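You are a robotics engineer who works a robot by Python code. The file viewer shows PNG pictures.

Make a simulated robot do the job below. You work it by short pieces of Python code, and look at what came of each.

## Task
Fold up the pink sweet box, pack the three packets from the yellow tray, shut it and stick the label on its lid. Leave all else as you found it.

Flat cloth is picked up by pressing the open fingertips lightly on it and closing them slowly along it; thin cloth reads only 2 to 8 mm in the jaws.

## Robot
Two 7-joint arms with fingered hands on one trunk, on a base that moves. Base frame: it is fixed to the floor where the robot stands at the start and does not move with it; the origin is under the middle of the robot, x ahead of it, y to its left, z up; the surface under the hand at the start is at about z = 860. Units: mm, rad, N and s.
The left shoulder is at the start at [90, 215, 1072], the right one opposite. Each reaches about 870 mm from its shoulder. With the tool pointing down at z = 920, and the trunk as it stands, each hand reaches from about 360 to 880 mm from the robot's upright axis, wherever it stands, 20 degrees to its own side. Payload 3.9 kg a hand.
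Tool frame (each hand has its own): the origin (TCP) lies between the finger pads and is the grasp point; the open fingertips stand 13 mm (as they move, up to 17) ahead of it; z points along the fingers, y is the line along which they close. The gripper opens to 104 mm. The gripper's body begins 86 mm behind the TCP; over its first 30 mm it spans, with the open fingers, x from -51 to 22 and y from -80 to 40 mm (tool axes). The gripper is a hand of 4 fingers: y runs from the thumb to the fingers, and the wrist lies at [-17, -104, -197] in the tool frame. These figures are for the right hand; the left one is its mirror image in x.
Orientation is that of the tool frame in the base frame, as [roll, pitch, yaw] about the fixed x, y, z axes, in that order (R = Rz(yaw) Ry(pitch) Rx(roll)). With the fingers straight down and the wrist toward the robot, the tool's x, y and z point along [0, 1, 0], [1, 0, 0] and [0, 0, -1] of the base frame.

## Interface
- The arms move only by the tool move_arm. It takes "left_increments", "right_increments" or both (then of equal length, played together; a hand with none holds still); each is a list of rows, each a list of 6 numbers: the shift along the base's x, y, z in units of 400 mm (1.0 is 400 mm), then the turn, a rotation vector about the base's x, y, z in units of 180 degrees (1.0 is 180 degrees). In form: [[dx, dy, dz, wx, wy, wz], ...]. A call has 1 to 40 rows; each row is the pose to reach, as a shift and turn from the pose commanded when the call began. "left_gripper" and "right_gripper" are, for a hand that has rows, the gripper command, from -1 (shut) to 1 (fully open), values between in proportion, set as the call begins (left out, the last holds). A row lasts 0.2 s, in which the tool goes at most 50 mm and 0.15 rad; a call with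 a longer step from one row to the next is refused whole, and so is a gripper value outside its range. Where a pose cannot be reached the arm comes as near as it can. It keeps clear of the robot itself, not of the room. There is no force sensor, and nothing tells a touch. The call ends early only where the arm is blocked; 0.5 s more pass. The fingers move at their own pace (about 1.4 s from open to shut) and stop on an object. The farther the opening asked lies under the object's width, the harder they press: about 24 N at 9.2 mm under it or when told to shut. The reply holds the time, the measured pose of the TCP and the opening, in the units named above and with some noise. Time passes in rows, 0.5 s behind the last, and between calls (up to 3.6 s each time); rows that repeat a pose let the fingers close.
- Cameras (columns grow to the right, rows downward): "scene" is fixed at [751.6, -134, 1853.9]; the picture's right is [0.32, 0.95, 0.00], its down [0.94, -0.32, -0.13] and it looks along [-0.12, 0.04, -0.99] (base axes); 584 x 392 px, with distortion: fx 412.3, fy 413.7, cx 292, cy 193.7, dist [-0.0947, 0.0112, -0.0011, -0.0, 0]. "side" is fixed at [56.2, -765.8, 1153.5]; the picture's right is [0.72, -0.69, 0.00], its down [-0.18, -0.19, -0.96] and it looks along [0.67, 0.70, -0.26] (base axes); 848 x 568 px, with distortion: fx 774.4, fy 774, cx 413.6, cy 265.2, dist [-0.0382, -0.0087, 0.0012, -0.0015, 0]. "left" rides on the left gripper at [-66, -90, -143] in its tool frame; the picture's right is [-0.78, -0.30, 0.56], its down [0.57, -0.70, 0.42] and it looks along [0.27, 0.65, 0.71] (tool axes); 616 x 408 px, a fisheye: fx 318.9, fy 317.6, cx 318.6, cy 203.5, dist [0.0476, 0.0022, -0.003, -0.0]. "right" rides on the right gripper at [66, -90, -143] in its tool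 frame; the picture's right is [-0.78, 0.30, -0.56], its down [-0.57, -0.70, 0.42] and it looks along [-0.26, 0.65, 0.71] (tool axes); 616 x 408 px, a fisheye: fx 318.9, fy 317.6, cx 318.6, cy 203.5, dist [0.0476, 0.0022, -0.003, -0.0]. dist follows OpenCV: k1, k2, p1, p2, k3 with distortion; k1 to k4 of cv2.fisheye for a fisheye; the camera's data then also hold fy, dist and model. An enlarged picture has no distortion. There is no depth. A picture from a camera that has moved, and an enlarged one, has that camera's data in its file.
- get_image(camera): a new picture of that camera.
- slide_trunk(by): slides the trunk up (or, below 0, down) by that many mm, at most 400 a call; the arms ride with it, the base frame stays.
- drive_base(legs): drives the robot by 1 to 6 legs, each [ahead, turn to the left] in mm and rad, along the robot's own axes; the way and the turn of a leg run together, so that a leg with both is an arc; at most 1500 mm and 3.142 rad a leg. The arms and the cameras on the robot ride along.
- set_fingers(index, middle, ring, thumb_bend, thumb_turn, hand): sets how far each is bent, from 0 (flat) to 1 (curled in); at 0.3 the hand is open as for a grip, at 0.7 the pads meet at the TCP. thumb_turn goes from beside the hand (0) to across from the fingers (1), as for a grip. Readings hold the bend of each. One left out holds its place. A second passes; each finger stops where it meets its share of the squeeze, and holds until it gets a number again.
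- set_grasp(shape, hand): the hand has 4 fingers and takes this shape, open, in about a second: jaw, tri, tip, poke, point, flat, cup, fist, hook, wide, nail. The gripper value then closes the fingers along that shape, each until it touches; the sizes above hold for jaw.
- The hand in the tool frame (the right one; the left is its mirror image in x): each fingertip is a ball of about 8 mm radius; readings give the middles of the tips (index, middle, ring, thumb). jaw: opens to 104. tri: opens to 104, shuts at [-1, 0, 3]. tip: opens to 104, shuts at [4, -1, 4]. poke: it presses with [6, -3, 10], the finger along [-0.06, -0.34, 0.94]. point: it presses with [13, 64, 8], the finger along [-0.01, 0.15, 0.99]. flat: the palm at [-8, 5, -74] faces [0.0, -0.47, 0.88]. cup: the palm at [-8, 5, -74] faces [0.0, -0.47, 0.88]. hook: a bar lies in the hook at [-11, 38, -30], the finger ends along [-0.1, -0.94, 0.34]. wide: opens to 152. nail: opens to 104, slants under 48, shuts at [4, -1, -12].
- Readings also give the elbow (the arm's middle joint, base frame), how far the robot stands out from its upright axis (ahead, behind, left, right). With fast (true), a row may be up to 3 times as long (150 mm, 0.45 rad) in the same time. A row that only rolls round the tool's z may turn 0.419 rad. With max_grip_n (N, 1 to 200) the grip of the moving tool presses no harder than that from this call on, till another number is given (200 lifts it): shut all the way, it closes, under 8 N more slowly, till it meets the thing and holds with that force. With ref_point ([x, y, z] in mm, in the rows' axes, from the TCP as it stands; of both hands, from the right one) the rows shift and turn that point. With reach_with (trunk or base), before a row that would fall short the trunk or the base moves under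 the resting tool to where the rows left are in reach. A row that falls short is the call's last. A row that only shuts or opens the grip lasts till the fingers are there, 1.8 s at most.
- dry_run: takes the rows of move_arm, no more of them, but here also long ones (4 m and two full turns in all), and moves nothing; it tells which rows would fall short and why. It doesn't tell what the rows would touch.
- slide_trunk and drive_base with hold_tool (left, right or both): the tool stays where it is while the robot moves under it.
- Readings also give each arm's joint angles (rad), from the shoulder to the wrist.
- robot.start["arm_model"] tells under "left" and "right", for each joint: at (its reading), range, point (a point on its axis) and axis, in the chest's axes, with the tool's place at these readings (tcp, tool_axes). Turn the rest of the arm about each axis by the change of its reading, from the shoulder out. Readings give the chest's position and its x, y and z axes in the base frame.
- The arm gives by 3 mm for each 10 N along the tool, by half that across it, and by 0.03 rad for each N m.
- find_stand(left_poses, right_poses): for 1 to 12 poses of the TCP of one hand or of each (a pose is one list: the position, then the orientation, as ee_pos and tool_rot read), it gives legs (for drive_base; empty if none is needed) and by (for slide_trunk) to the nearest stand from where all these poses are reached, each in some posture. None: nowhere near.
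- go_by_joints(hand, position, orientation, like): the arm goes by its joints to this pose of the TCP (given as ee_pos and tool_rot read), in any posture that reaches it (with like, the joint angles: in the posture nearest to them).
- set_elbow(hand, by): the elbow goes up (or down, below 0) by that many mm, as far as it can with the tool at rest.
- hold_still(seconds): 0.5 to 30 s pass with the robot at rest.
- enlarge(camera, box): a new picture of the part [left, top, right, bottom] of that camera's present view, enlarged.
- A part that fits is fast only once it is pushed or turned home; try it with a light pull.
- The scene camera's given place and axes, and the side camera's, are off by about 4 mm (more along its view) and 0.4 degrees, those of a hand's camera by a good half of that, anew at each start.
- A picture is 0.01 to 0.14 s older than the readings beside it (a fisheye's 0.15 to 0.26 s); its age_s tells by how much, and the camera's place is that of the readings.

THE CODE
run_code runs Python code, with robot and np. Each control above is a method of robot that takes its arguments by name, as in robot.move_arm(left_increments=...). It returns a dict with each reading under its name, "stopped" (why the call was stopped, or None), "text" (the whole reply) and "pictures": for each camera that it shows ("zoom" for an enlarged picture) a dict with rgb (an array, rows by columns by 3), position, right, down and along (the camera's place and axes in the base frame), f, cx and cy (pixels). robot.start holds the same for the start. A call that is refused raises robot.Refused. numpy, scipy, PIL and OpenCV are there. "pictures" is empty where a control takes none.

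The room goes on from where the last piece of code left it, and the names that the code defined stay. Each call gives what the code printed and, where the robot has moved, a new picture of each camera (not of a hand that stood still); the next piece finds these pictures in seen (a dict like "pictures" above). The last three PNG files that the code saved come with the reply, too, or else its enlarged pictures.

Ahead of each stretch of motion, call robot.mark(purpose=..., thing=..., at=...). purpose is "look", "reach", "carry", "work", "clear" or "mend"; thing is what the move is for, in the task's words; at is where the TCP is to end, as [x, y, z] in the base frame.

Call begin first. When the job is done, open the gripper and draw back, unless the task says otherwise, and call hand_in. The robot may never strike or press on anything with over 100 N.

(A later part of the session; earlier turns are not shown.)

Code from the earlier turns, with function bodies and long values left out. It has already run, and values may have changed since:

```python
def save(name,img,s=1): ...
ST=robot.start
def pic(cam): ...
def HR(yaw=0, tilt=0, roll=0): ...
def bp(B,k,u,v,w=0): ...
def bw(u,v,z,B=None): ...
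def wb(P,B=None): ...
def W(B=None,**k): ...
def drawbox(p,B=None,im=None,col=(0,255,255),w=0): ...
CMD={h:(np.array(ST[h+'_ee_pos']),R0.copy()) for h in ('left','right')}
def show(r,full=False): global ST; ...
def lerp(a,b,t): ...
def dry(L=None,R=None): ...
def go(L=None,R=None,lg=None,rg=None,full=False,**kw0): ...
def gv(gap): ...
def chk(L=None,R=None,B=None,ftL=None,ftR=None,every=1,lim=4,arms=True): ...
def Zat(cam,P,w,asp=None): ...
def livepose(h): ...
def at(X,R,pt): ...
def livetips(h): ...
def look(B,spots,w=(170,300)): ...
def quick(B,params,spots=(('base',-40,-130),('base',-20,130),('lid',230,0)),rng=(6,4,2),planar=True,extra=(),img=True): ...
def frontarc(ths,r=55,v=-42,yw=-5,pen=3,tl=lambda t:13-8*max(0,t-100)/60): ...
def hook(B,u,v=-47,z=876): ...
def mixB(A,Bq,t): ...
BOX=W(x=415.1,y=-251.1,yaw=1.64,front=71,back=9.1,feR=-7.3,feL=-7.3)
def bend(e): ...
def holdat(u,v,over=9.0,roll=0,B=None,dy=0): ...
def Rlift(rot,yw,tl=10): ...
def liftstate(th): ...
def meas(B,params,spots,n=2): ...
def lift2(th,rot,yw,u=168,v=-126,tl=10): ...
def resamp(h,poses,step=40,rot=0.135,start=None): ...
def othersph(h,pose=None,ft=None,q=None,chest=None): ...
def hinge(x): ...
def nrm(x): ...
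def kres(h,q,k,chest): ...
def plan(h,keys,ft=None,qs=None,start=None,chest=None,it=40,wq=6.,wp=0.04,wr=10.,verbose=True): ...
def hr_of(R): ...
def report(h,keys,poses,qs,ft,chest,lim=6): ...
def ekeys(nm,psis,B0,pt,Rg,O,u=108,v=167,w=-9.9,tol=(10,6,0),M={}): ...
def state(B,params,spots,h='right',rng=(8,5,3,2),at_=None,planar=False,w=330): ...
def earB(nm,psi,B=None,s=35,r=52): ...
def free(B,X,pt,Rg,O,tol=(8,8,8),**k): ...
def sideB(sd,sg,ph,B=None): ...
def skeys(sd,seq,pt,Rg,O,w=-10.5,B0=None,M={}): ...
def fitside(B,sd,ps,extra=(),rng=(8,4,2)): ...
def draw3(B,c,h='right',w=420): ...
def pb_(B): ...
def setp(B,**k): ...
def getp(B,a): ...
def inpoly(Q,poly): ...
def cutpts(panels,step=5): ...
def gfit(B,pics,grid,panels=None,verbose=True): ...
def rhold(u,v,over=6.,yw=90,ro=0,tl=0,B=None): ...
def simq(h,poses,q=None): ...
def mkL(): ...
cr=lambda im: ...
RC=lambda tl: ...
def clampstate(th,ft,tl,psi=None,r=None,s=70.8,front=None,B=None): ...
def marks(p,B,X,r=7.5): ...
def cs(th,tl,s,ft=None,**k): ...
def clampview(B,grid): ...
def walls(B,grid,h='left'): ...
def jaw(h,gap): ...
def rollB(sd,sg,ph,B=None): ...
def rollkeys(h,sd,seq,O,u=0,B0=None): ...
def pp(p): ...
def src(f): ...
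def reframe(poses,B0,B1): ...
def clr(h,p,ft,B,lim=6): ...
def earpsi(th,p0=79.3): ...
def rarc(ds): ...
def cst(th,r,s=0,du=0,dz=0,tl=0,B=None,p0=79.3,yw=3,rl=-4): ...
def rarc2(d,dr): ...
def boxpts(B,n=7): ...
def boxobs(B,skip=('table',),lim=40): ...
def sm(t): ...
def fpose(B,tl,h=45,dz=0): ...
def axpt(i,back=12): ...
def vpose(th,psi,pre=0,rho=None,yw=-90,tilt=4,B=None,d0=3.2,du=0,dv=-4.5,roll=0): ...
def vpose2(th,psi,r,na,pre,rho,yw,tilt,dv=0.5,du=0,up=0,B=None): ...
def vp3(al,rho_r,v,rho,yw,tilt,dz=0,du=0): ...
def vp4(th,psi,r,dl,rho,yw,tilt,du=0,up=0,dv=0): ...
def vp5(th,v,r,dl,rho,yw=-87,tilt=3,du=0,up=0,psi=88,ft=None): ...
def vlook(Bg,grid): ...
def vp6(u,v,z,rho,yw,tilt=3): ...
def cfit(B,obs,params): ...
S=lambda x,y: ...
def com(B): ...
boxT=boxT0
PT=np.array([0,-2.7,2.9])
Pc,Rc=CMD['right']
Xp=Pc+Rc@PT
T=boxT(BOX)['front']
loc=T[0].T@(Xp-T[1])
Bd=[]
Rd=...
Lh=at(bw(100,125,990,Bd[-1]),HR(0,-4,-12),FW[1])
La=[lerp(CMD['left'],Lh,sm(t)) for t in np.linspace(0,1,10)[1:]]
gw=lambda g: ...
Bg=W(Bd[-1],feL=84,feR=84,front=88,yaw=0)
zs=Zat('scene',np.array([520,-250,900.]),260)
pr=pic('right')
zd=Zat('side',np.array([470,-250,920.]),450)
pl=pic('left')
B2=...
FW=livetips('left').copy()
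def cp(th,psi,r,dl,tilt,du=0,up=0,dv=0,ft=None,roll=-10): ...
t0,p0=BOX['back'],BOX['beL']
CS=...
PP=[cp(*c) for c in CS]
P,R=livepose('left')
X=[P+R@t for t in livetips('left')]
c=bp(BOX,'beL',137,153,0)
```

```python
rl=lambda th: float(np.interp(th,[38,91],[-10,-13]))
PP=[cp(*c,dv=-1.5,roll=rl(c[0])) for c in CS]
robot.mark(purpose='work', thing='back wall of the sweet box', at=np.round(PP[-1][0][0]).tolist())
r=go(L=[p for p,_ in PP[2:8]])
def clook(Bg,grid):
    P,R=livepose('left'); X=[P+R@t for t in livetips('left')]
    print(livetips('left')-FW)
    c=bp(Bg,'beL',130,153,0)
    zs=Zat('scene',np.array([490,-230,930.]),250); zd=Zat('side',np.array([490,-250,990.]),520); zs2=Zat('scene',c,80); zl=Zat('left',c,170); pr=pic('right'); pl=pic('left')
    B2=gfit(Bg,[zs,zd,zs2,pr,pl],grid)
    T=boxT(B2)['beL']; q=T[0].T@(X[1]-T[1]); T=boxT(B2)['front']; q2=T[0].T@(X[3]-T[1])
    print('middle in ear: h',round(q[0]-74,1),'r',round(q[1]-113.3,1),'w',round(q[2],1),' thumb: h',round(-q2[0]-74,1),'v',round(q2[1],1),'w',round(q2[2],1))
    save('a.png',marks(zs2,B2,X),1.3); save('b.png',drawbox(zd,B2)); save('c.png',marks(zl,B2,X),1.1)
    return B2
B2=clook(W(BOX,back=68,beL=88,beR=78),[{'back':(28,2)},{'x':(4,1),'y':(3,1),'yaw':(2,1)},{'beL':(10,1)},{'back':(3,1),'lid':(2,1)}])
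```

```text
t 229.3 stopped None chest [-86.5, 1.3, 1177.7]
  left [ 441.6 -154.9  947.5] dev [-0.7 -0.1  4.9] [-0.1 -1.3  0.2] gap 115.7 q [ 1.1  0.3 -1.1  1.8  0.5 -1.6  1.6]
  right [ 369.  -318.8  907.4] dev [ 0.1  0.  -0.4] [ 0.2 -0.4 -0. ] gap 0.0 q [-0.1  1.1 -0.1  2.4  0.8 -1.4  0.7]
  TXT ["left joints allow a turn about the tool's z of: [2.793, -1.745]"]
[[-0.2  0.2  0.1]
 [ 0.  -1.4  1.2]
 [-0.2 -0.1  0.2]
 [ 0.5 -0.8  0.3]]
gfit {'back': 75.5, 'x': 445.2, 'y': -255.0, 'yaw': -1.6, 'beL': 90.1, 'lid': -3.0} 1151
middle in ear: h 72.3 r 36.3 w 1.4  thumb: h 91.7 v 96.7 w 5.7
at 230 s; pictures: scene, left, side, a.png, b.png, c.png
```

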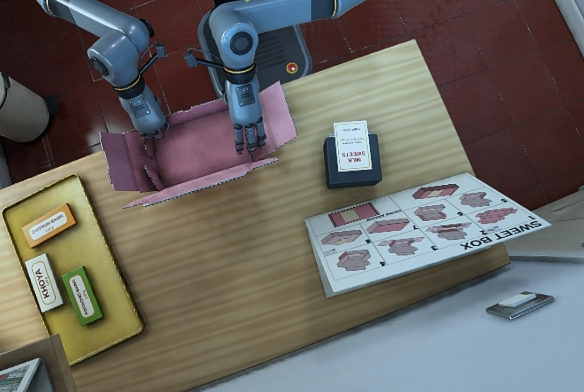

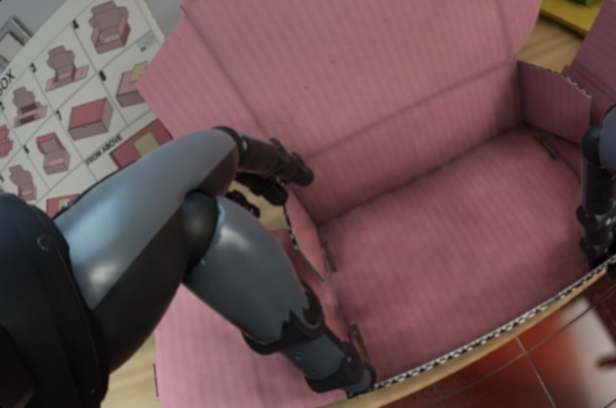

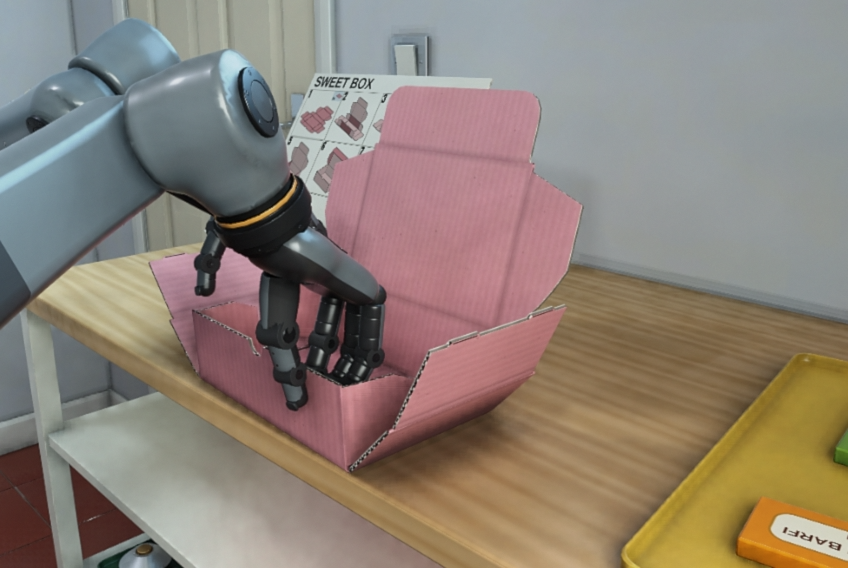

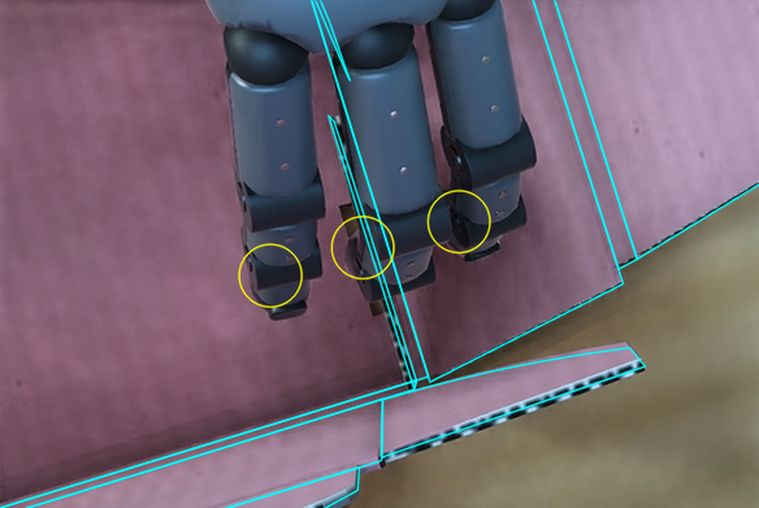

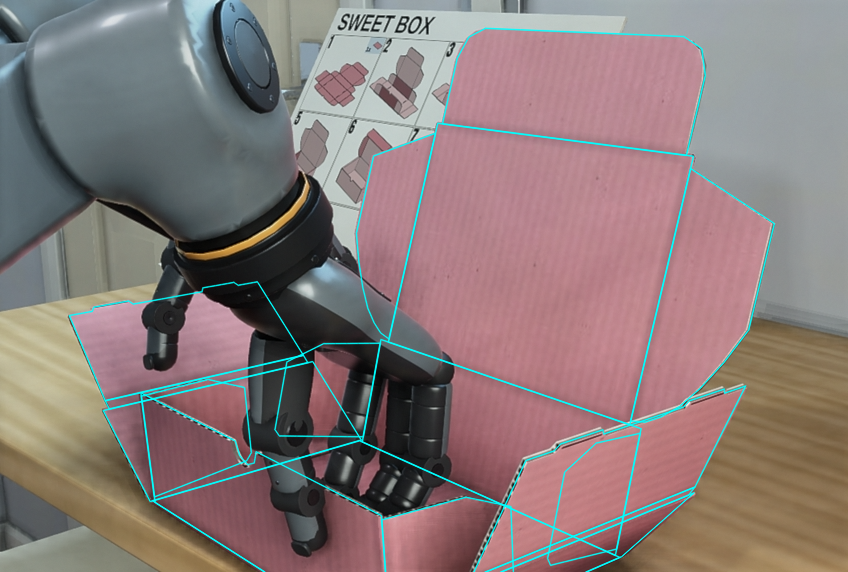

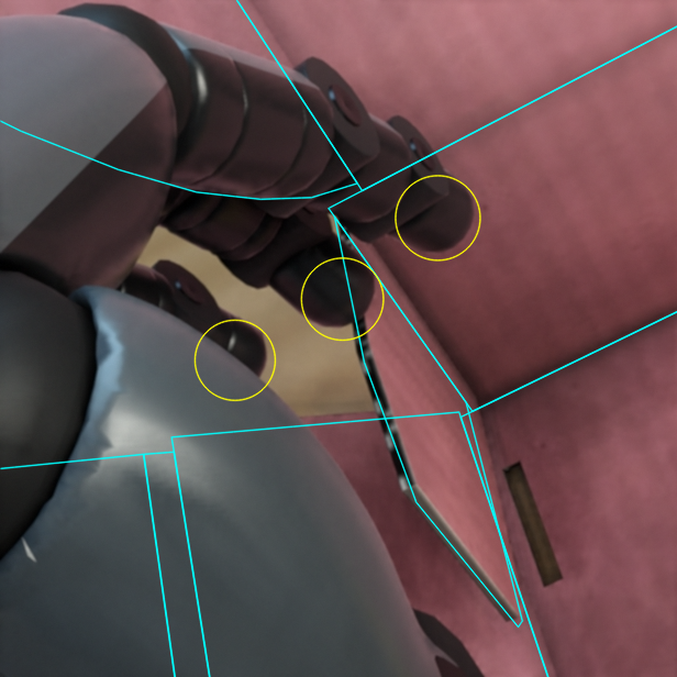

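```python
CS2=[(79,92.5,35.6,6.5,-5,-1.2,0),(85,95,34.8,7,-5,-1.8,0),(91,97,34,7.5,-2.5,-2.5,0),(91,97,34,7.5,3.5,-2.5,0)]
PP=[cp(*c,dv=-1.5,roll=rl(c[0])) for c in CS2]
r=go(L=[p for p,_ in PP])
B2=clook(W(B2,back=90,beL=96,beR=86,lid=-1),[{'back':(10,2)},{'x':(4,1),'y':(3,1),'yaw':(2,1)},{'beL':(10,1)},{'back':(3,1),'lid':(2,1)},{'front':(4,1)}])
```

```text
t 230.9 stopped None chest [-87.0, 1.5, 1177.7]
  left [ 417.3 -160.   930.4] dev [-0.1 -1.3  6.8] [ 0.1 -1.8 -0.1] gap 114.8 q [ 1.   0.3 -1.2  1.9  0.3 -1.5  1.7]
  right [ 368.3 -317.9  907.7] dev [-0.6  0.9 -0.1] [ 0.  -0.5  0. ] gap 0.0 q [-0.1  1.1 -0.1  2.4  0.8 -1.4  0.7]
  TXT ["left joints allow a turn about the tool's z of: [1.396, -1.396]"]
[[-0.4  0.5 -0. ]
 [-0.2  1.   0.7]
 [-0.2 -0.1  0.3]
 [ 0.3 -0.5  0.5]]
gfit {'back': 90.9, 'x': 444.9, 'y': -254.5, 'yaw': -1.8, 'beL': 99.7, 'lid': 1.1, 'front': 87.7} 985
middle in ear: h 72.4 r 37.6 w -0.6  thumb: h 64.4 v 92.2 w -20.0
at 231 s; pictures: scene, left, side, a.png, b.png, c.png
```

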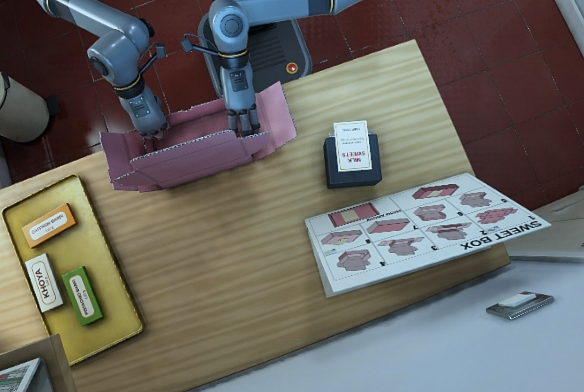

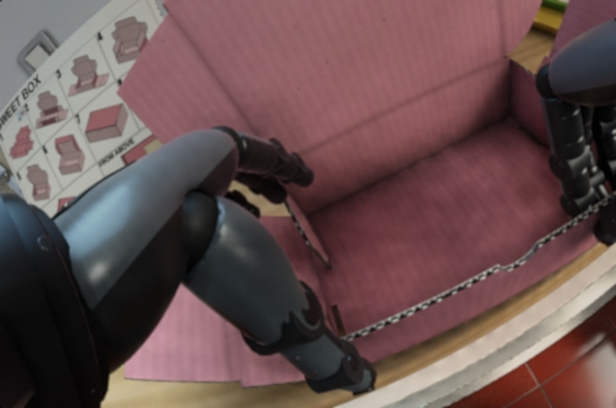

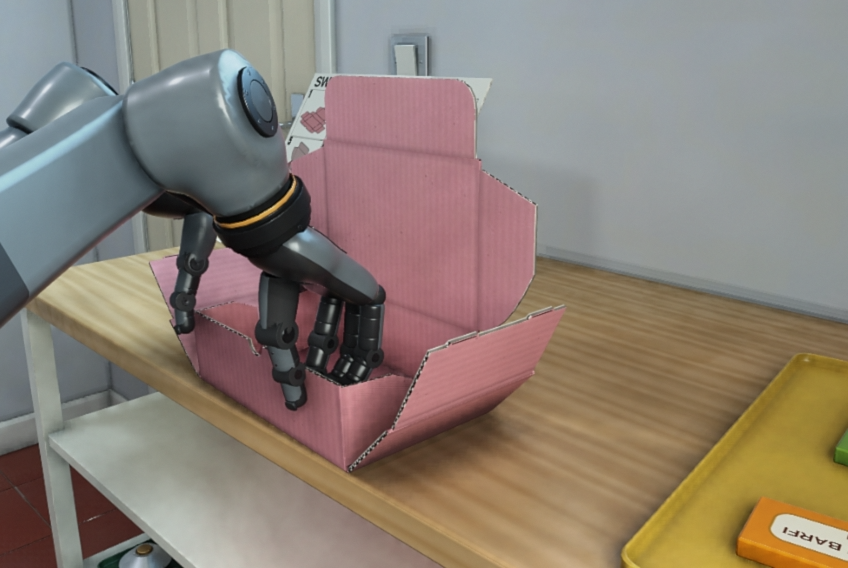

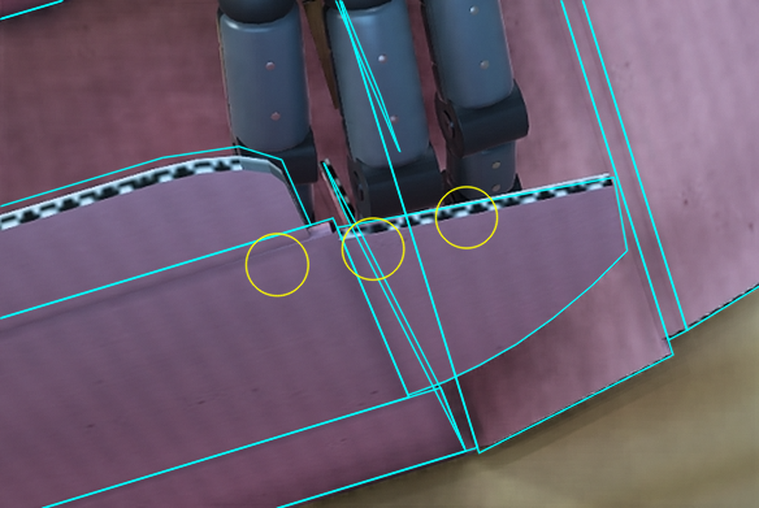

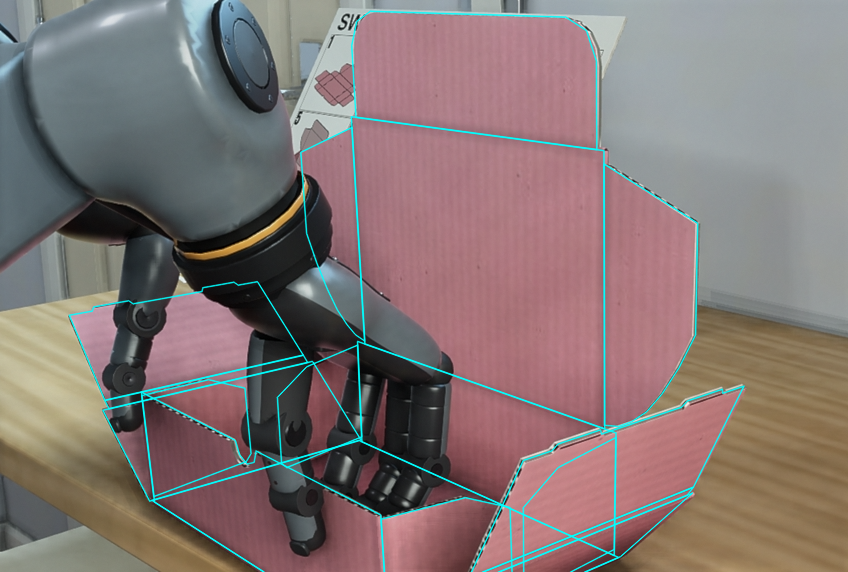

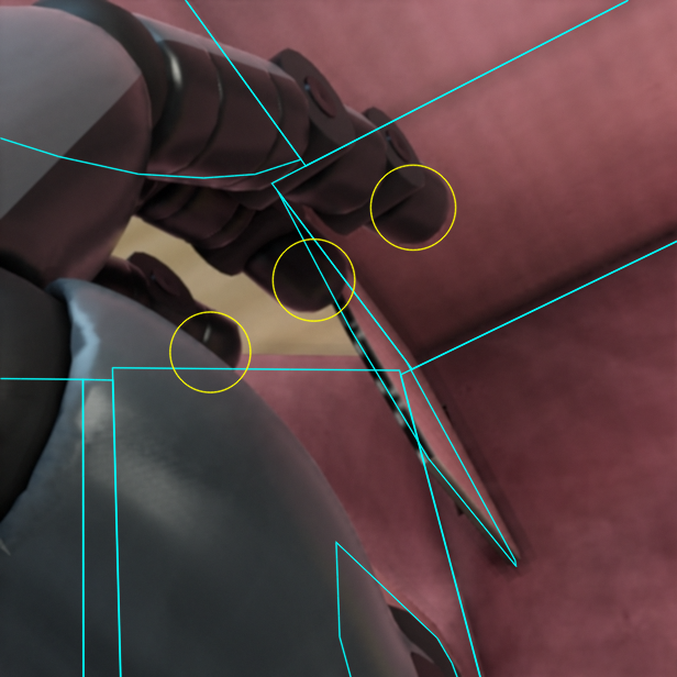

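```python
BOX.update({k:round(float(B2[k]),1) for k in B2})
Pl,Rl=CMD['left']; Cm=Pl+Rl@FW[1]
y_,t_,r_=hr_of(Rl); print(y_,t_,r_)
FW2=FW.copy(); FW2[:3,1]-=5; FW2[3,1]+=5; FW2[:,2]+=1.5
Rn=HR(0.7,7,-13)
a=at(Cm,Rn,(FW[1]+FW2[1])/2); b=at(Cm,Rn,FW2[1])
print(pp(CMD['left']),pp(a),pp(b))
r=go(L=[a])
r=go(L=[b],lg=gw(106))
FW=FW2
B2=clook(BOX,[{'x':(3,1),'y':(3,1),'yaw':(2,1)},{'beL':(6,1)},{'back':(3,1),'lid':(2,1)},{'front':(4,1)}])
P,R=livepose('left'); X=[P+R@t for t in livetips('left')]
save('a.png',marks(Zat('side',X[3],110),B2,X))
```

```text
1.0 3.0 -13.0
([417.4, -158.7, 923.6], [1.0, 3.0, -13.0]) ([420.0, -158.5, 920.6], [1.0, 7.0, -13.0]) ([422.4, -158.3, 921.6], [1.0, 7.0, -13.0])
t 231.6 stopped None chest [-86.9, 1.3, 1177.6]
  left [ 418.7 -160.5  925.7] dev [-1.3 -2.   5.1] [-0.1 -1.3  0. ] gap 115.1 q [ 1.   0.3 -1.3  1.9  0.2 -1.5  1.7]
  right [ 368.4 -318.   907.8] dev [-0.5  0.8 -0. ] [ 0.  -0.5  0. ] gap 0.0 q [-0.1  1.1 -0.   2.4  0.8 -1.4  0.7]
  TXT ["left joints allow a turn about the tool's z of: [1.396, -1.396]"]
t 232.3 stopped None chest [-86.6, 0.6, 1177.4]
  left [ 419.6 -159.8  927.1] dev [-2.8 -1.5  5.5] [-0.1 -1.2  0. ] gap 108.6 q [ 1.   0.3 -1.3  1.9  0.2 -1.5  1.7]
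  right [ 368.4 -317.9  907.8] dev [-0.5  0.9 -0. ] [ 0.  -0.5  0. ] gap 0.0 q [-0.1  1.1 -0.1  2.4  0.8 -1.4  0.7]
  TXT ["left joints allow a turn about the tool's z of: [1.396, -1.396]"]
[[ 0.4 -4.6  3.2]
 [ 0.6  5.1  0.1]
 [-0.1 -4.4  0.8]
 [-0.5  1.9  2.2]]
gfit {'x': 444.6, 'y': -254.0, 'yaw': -2.0, 'beL': 99.2, 'back': 90.8, 'lid': -1.3, 'front': 89.4} 979
middle in ear: h 72.4 r 36.3 w 0.4  thumb: h 56.2 v 89.6 w -12.3
at 233 s; pictures: scene, left, side, b.png, c.png, a.png
```

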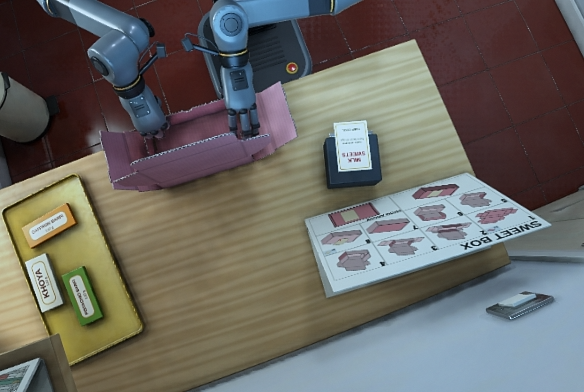

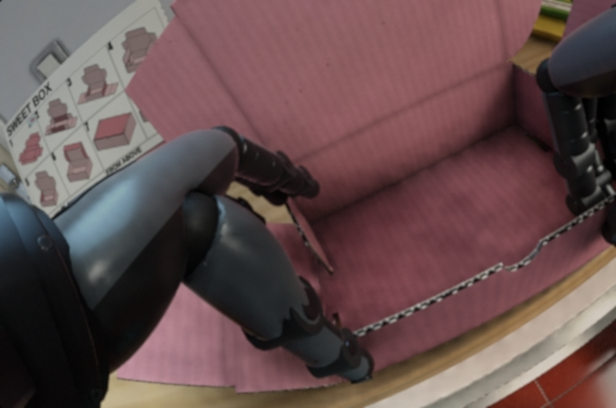

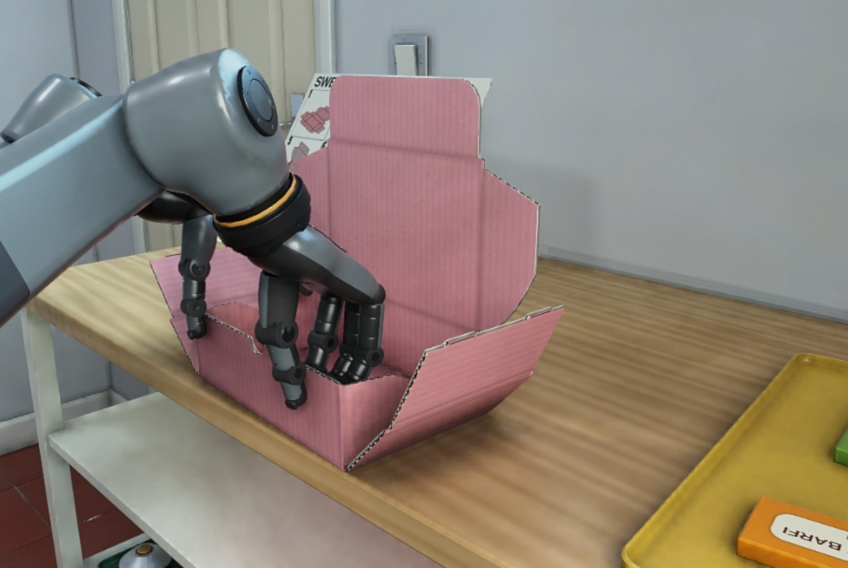

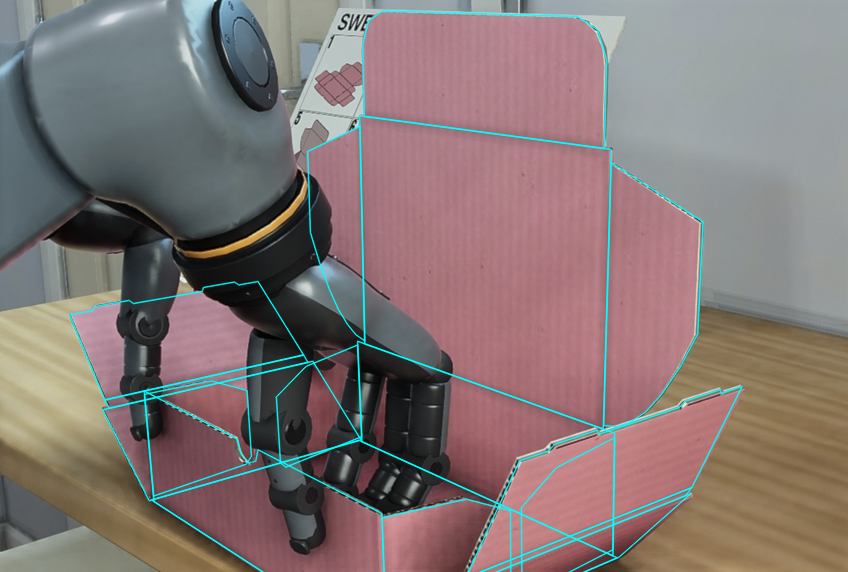

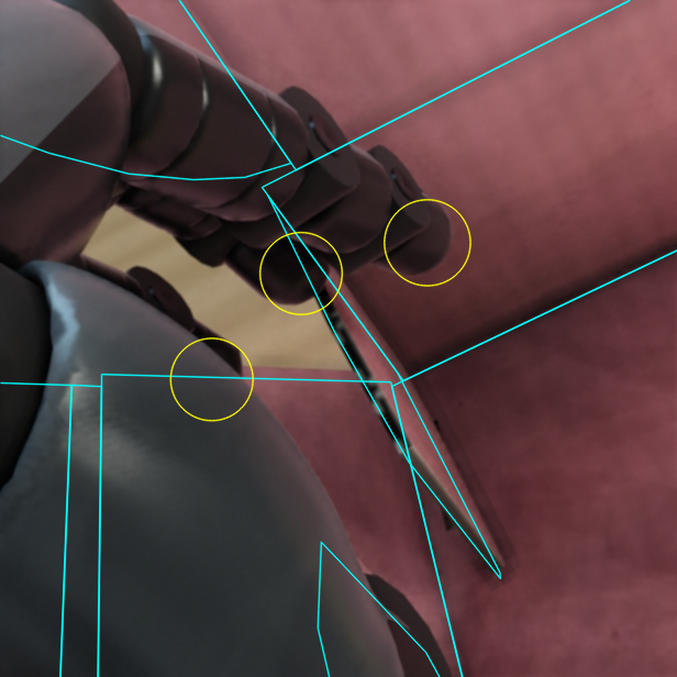

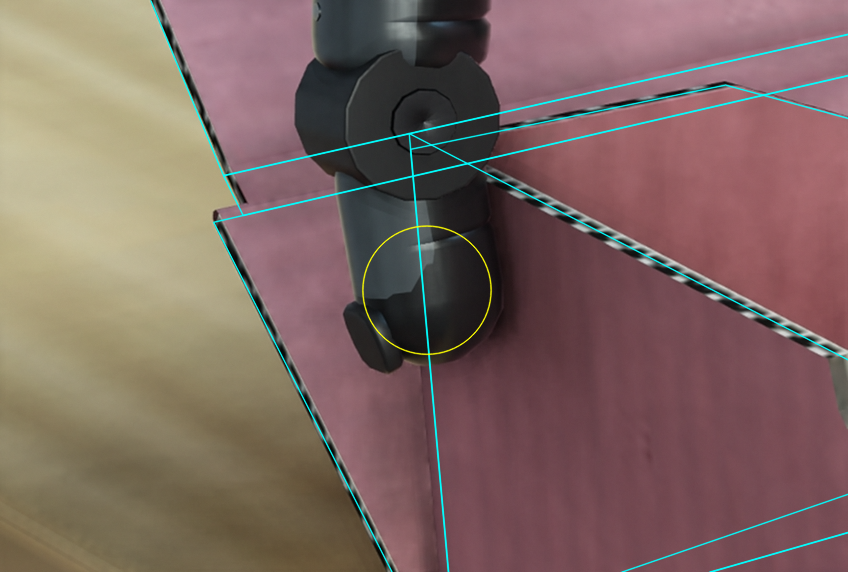

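```python
Pl,Rl=CMD['left']
r=go(L=[(Pl+np.array([-3.0,0.1,0]),Rl)])
print(livetips('left'),ST['left_bend'])
B2=clook(B2,[{'x':(3,1),'y':(3,1),'yaw':(2,1)},{'beL':(6,1)},{'back':(3,1),'lid':(2,1)},{'front':(4,1)}])
P,R=livepose('left'); X=[P+R@t for t in livetips('left')]
save('a.png',marks(Zat('side',X[3],110),B2,X))
```

```text
t 233.3 stopped None chest [-86.3, 0.8, 1177.4]
  left [ 419.7 -158.5  927.5] dev [ 0.3 -0.3  5.9] [-0.2 -1.1 -0. ] gap 100.1 q [ 1.   0.3 -1.3  1.9  0.2 -1.5  1.7]
  right [ 368.6 -317.4  907.8] dev [-0.3  1.4 -0. ] [ 0.1 -0.5 -0. ] gap 0.0 q [-0.1  1.1 -0.1  2.4  0.8 -1.4  0.7]
  TXT ["left joints allow a turn about the tool's z of: [1.396, -1.396]"]
[[-12.9  53.7   4.2]
 [ 10.2  65.7   2.4]
 [ 33.5  52.4   0.5]
 [  0.2 -60.    1.3]] [0.33, 0.27, 0.35, 0.09, 0.97]
[[ 0.3 -5.6  3.1]
 [-0.2  5.   1.3]
 [-1.  -8.5  1.5]
 [ 0.4  0.9  1.9]]
gfit {'x': 444.4, 'y': -254.3, 'yaw': -2.0, 'beL': 96.5, 'back': 92.8, 'lid': -2.3, 'front': 89.0} 986
middle in ear: h 72.2 r 35.0 w 2.5  thumb: h 56.0 v 91.2 w -13.3
at 233 s; pictures: scene, left, side, b.png, c.png, a.png
```

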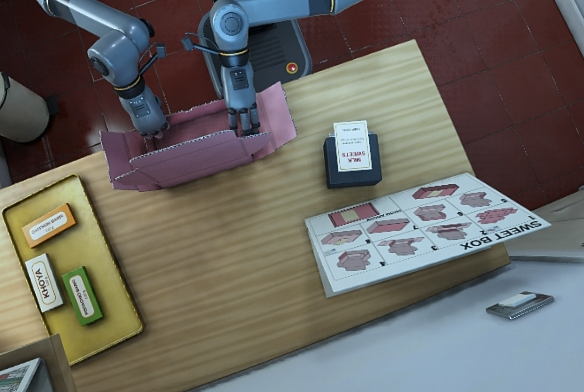

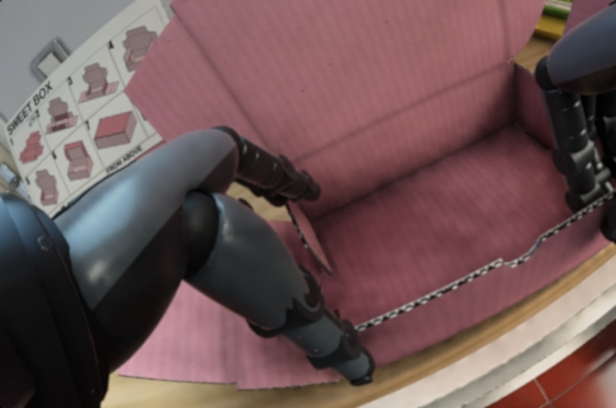

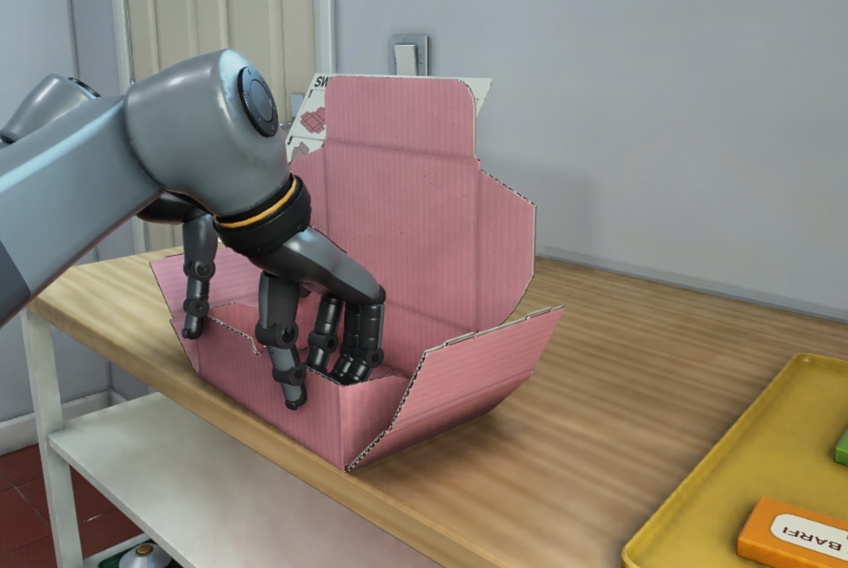

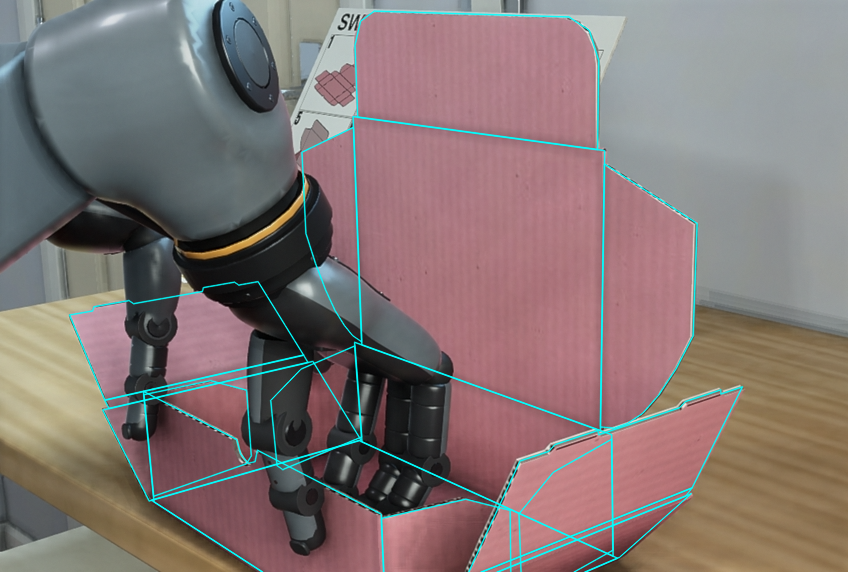

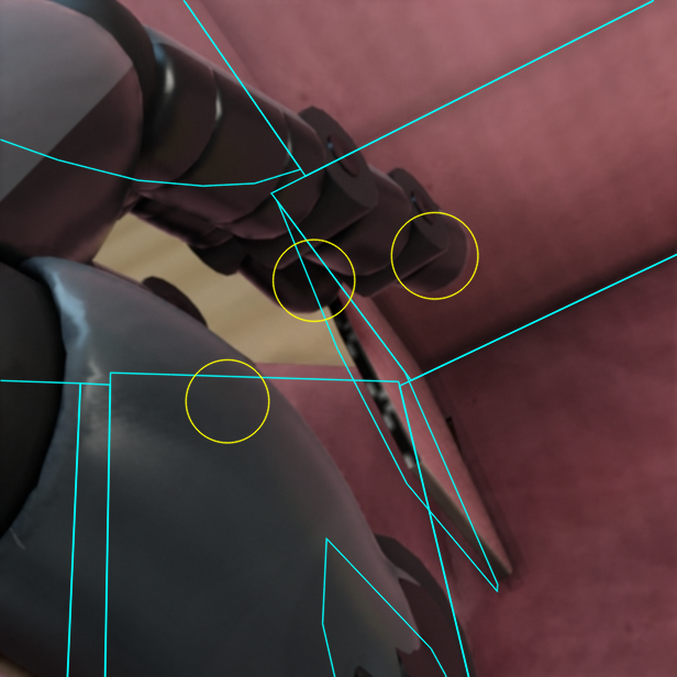

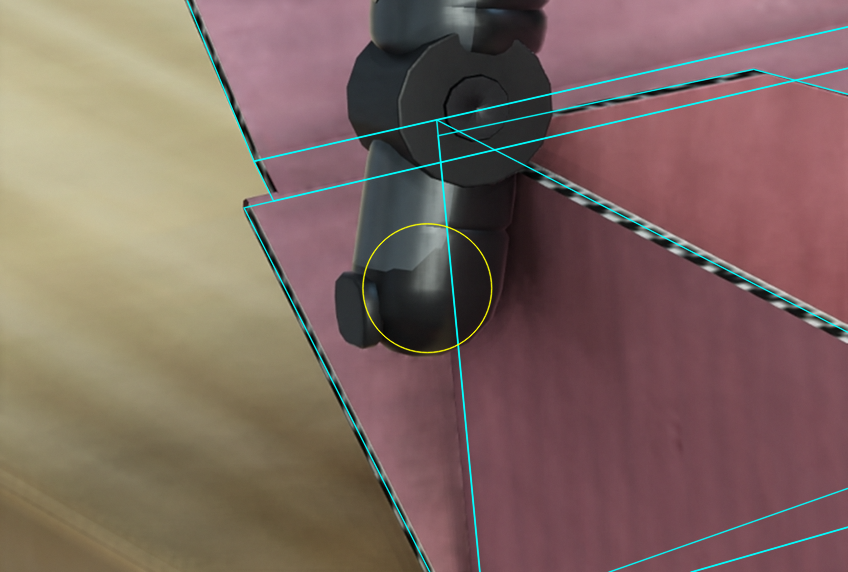

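```python
BOX.update({k:round(float(B2[k]),1) for k in B2}); BOX.update(beL=99,back=91.5,lid=-1)
robot.mark(purpose='clear', thing='front wall of the sweet box', at=np.round(CMD['right'][0]).tolist())
r=go(R=[CMD['right']],rg=gv(60))
print(livetips('left'),ST['left_bend'])
B2=clook(BOX,[{'x':(6,1),'y':(6,1),'yaw':(3,1)},{'beL':(6,1)},{'back':(4,1),'lid':(2,1)},{'front':(8,1)},{'sideR':(4,1),'phiR':(6,2)}])
```

```text
t 235.9 stopped None chest [-86.3, 0.5, 1177.5]
  left [ 419.5 -159.3  927.2] dev [ 0.1 -1.1  5.6] [-0.2 -1.4  0.1] gap 98.7 q [ 1.   0.3 -1.3  1.9  0.2 -1.5  1.7]
  right [ 371.2 -318.8  907.5] dev [ 2.3  0.  -0.3] [ 0.  -0.4 -0.1] gap 61.2 q [-0.1  1.1 -0.1  2.4  0.8 -1.4  0.7]
  TXT ["right joints allow a turn about the tool's z of: [0.524, -3.84]"]
[[-12.7  51.6   4.9]
 [ 10.1  63.7   2.2]
 [ 33.4  49.4   0.2]
 [ -0.7 -56.    2. ]] [0.35, 0.28, 0.38, 0.32, 0.98]
[[  0.5  -7.7   3.8]
 [ -0.2   3.    1.1]
 [ -1.  -11.5   1.1]
 [ -0.5   4.9   2.6]]
gfit {'x': 443.2, 'y': -255.3, 'yaw': -3.0, 'beL': 99.2, 'back': 92.1, 'lid': -1.3, 'front': 92.2, 'sideR': 47.7, 'phiR': 16.2} 958
middle in ear: h 72.3 r 38.2 w -1.6  thumb: h 55.8 v 90.5 w -12.6
at 236 s; pictures: scene, right, side, a.png, b.png, c.png
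```

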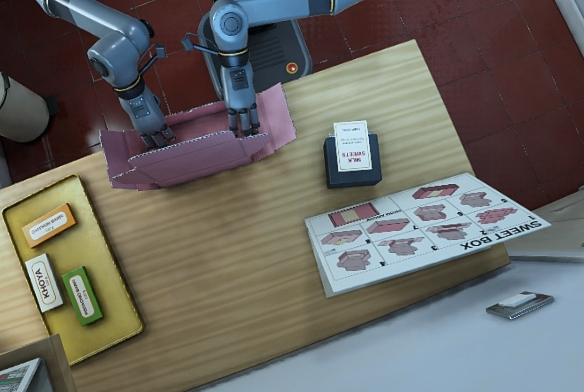

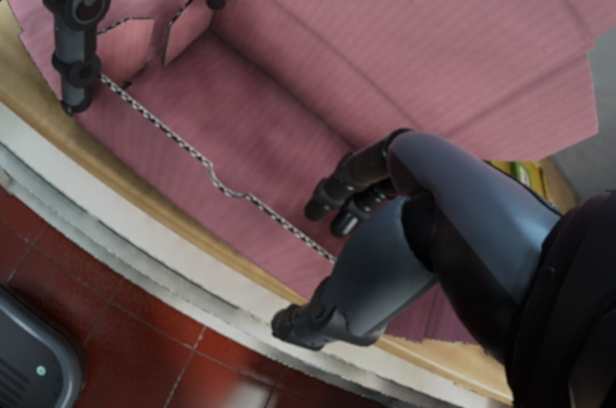

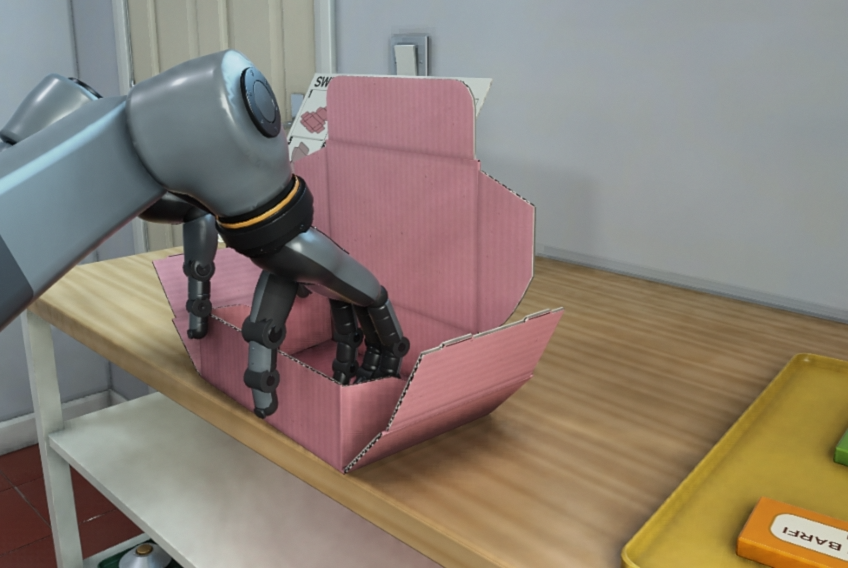

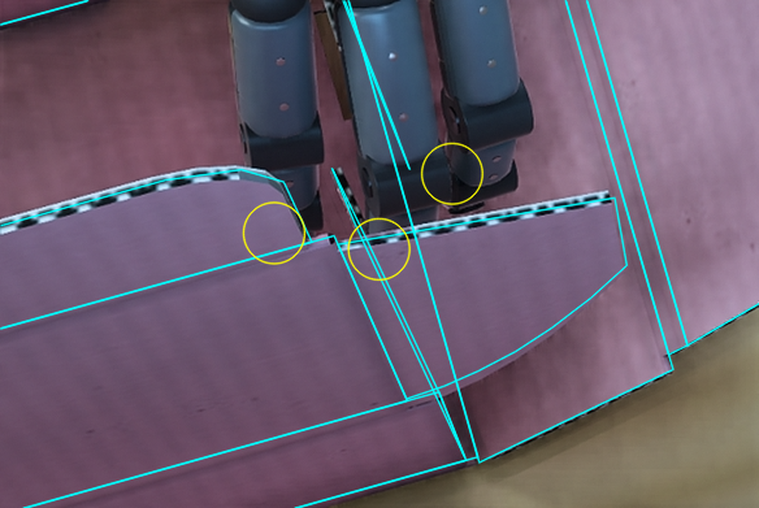

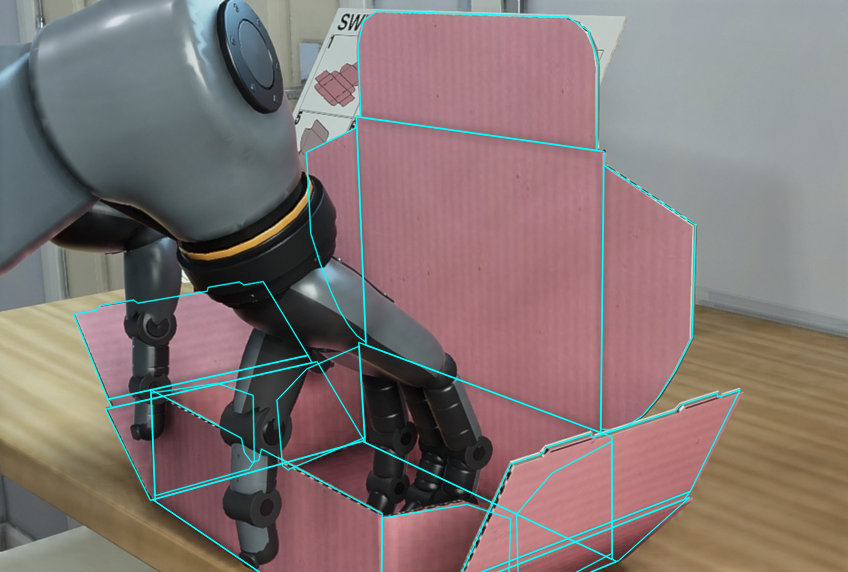

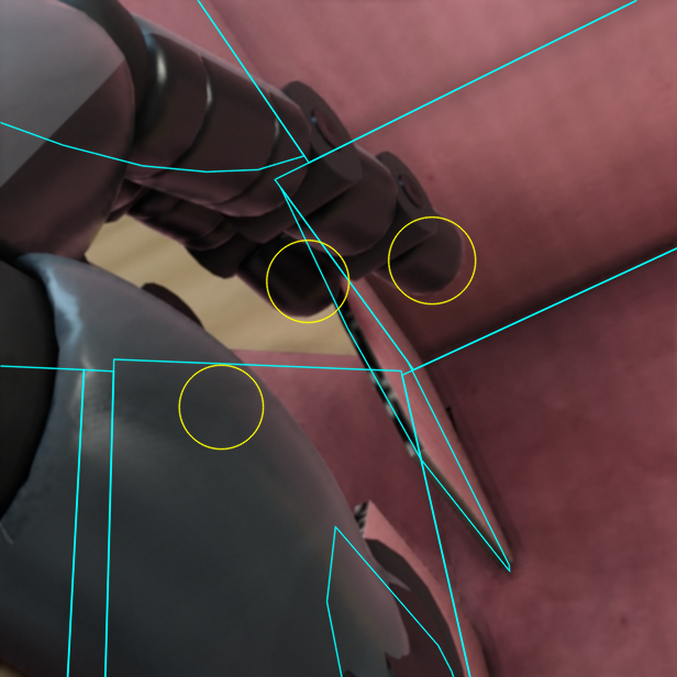

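```python
r=robot.set_fingers(index=.32,middle=.275,ring=.32,thumb_bend=.315,hand='left'); show(r)
print(livetips('left'),ST['left_bend'])
B2=clook(B2,[{'x':(4,1),'y':(4,1),'yaw':(2,1)},{'beL':(6,1)},{'back':(4,1),'lid':(2,1)},{'front':(8,1)}])
```

```text
t 237.1 stopped None chest [-86.7, 0.5, 1177.4]
  left [ 416.8 -159.   926.1] dev [-2.6 -0.8  4.5] [-0.1 -1.1 -0.1] gap 88.4 q [ 1.   0.3 -1.3  1.9  0.2 -1.5  1.7]
  right [ 370.9 -318.8  907.7] dev [ 2.   0.  -0.1] [ 0.1 -0.4 -0.1] gap 61.2 q [-0.1  1.1 -0.1  2.4  0.8 -1.4  0.7]
[[-12.7  51.6   4.9]
 [ 10.2  65.7   2.4]
 [ 34.3  56.5  -0.2]
 [ -1.4 -51.2   3.8]] [0.34, 0.26, 0.32, 0.35, 0.98]
[[ 0.5 -7.7  3.8]
 [-0.2  5.   1.3]
 [-0.2 -4.4  0.8]
 [-1.2  9.7  4.4]]
gfit {'x': 444.5, 'y': -256.3, 'yaw': -2.9, 'beL': 99.2, 'back': 92.0, 'lid': -0.1, 'front': 92.2} 978
middle in ear: h 71.0 r 39.0 w -2.2  thumb: h 53.9 v 90.5 w -10.3
at 237 s; pictures: scene, left, side, a.png, b.png, c.png
```

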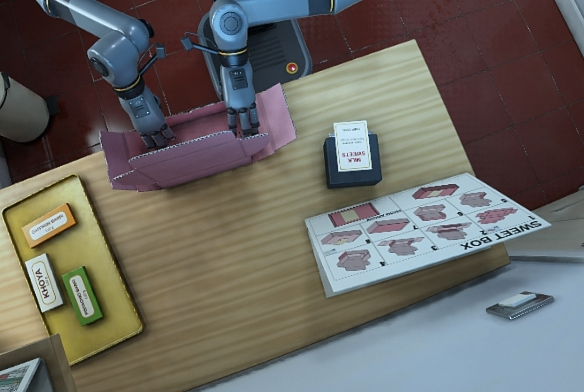

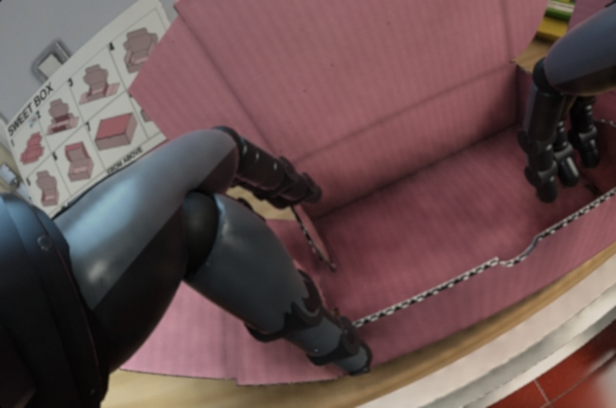

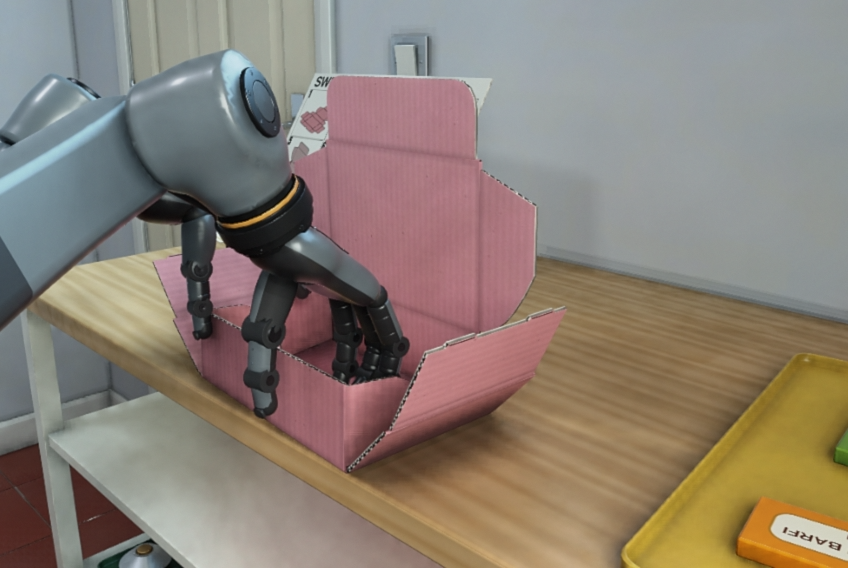

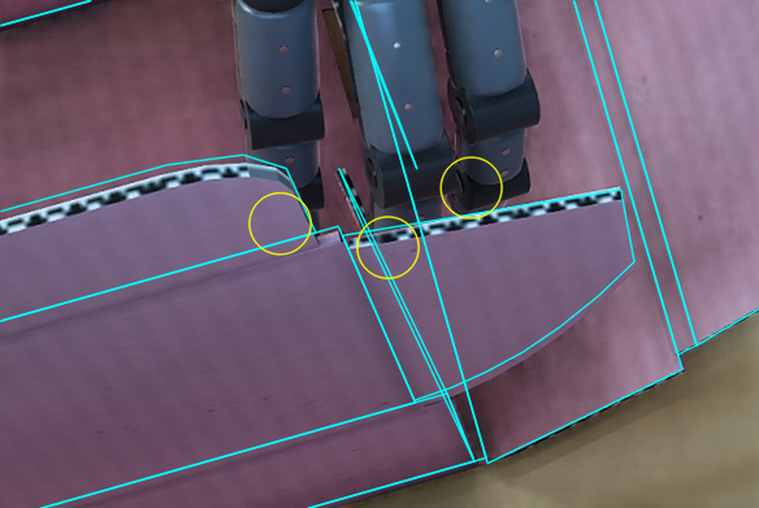

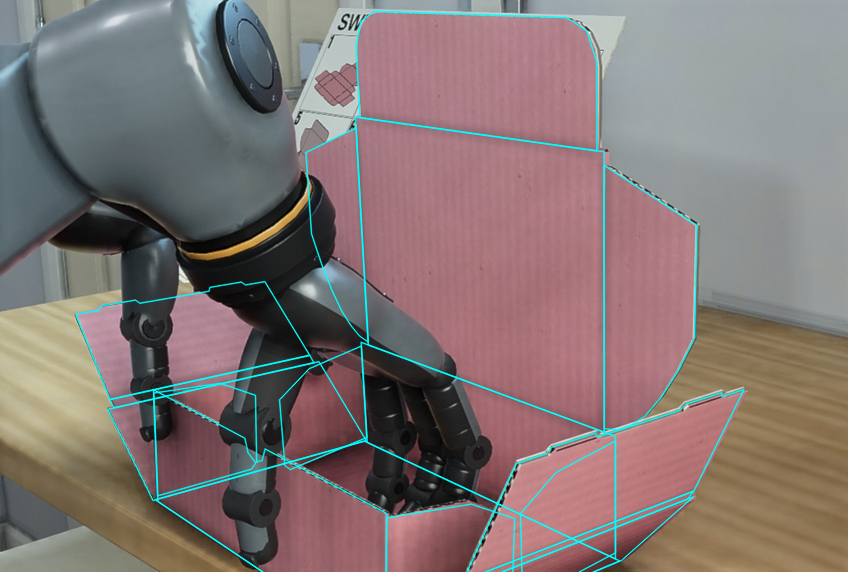

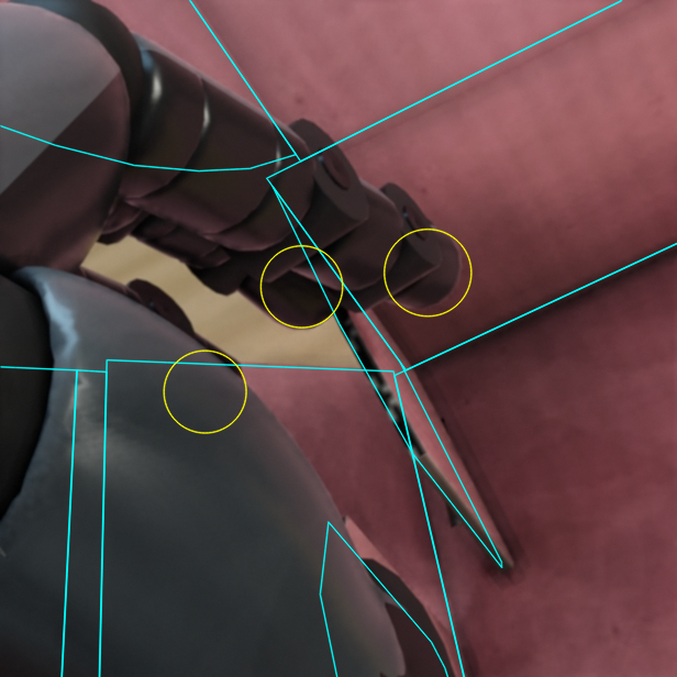

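```python
P,R=livepose('left'); X=[P+R@t for t in livetips('left')]
c=X[1]+np.array([-10,0,-12])
zl=Zat('left',c,110); zs=Zat('scene',c,50); zd=Zat('side',c,110)
def bright(p,g=0.55):
    q=dict(p); q['rgb']=(255*(p['rgb']/255.)**g).astype(np.uint8); return q
save('a.png',marks(bright(zl),B2,X),1.3); save('b.png',bright(zl)['rgb'],1.3); save('c.png',marks(bright(zs),B2,X),1.4)
rr=robot.get_image(camera='left'); print({k:rr[k] for k in rr if k in('t','left_fingertips','left_bend','left_ee_pos')})
```

```text
{}
at 237 s; pictures: scene, side, a.png, b.png, c.png
```

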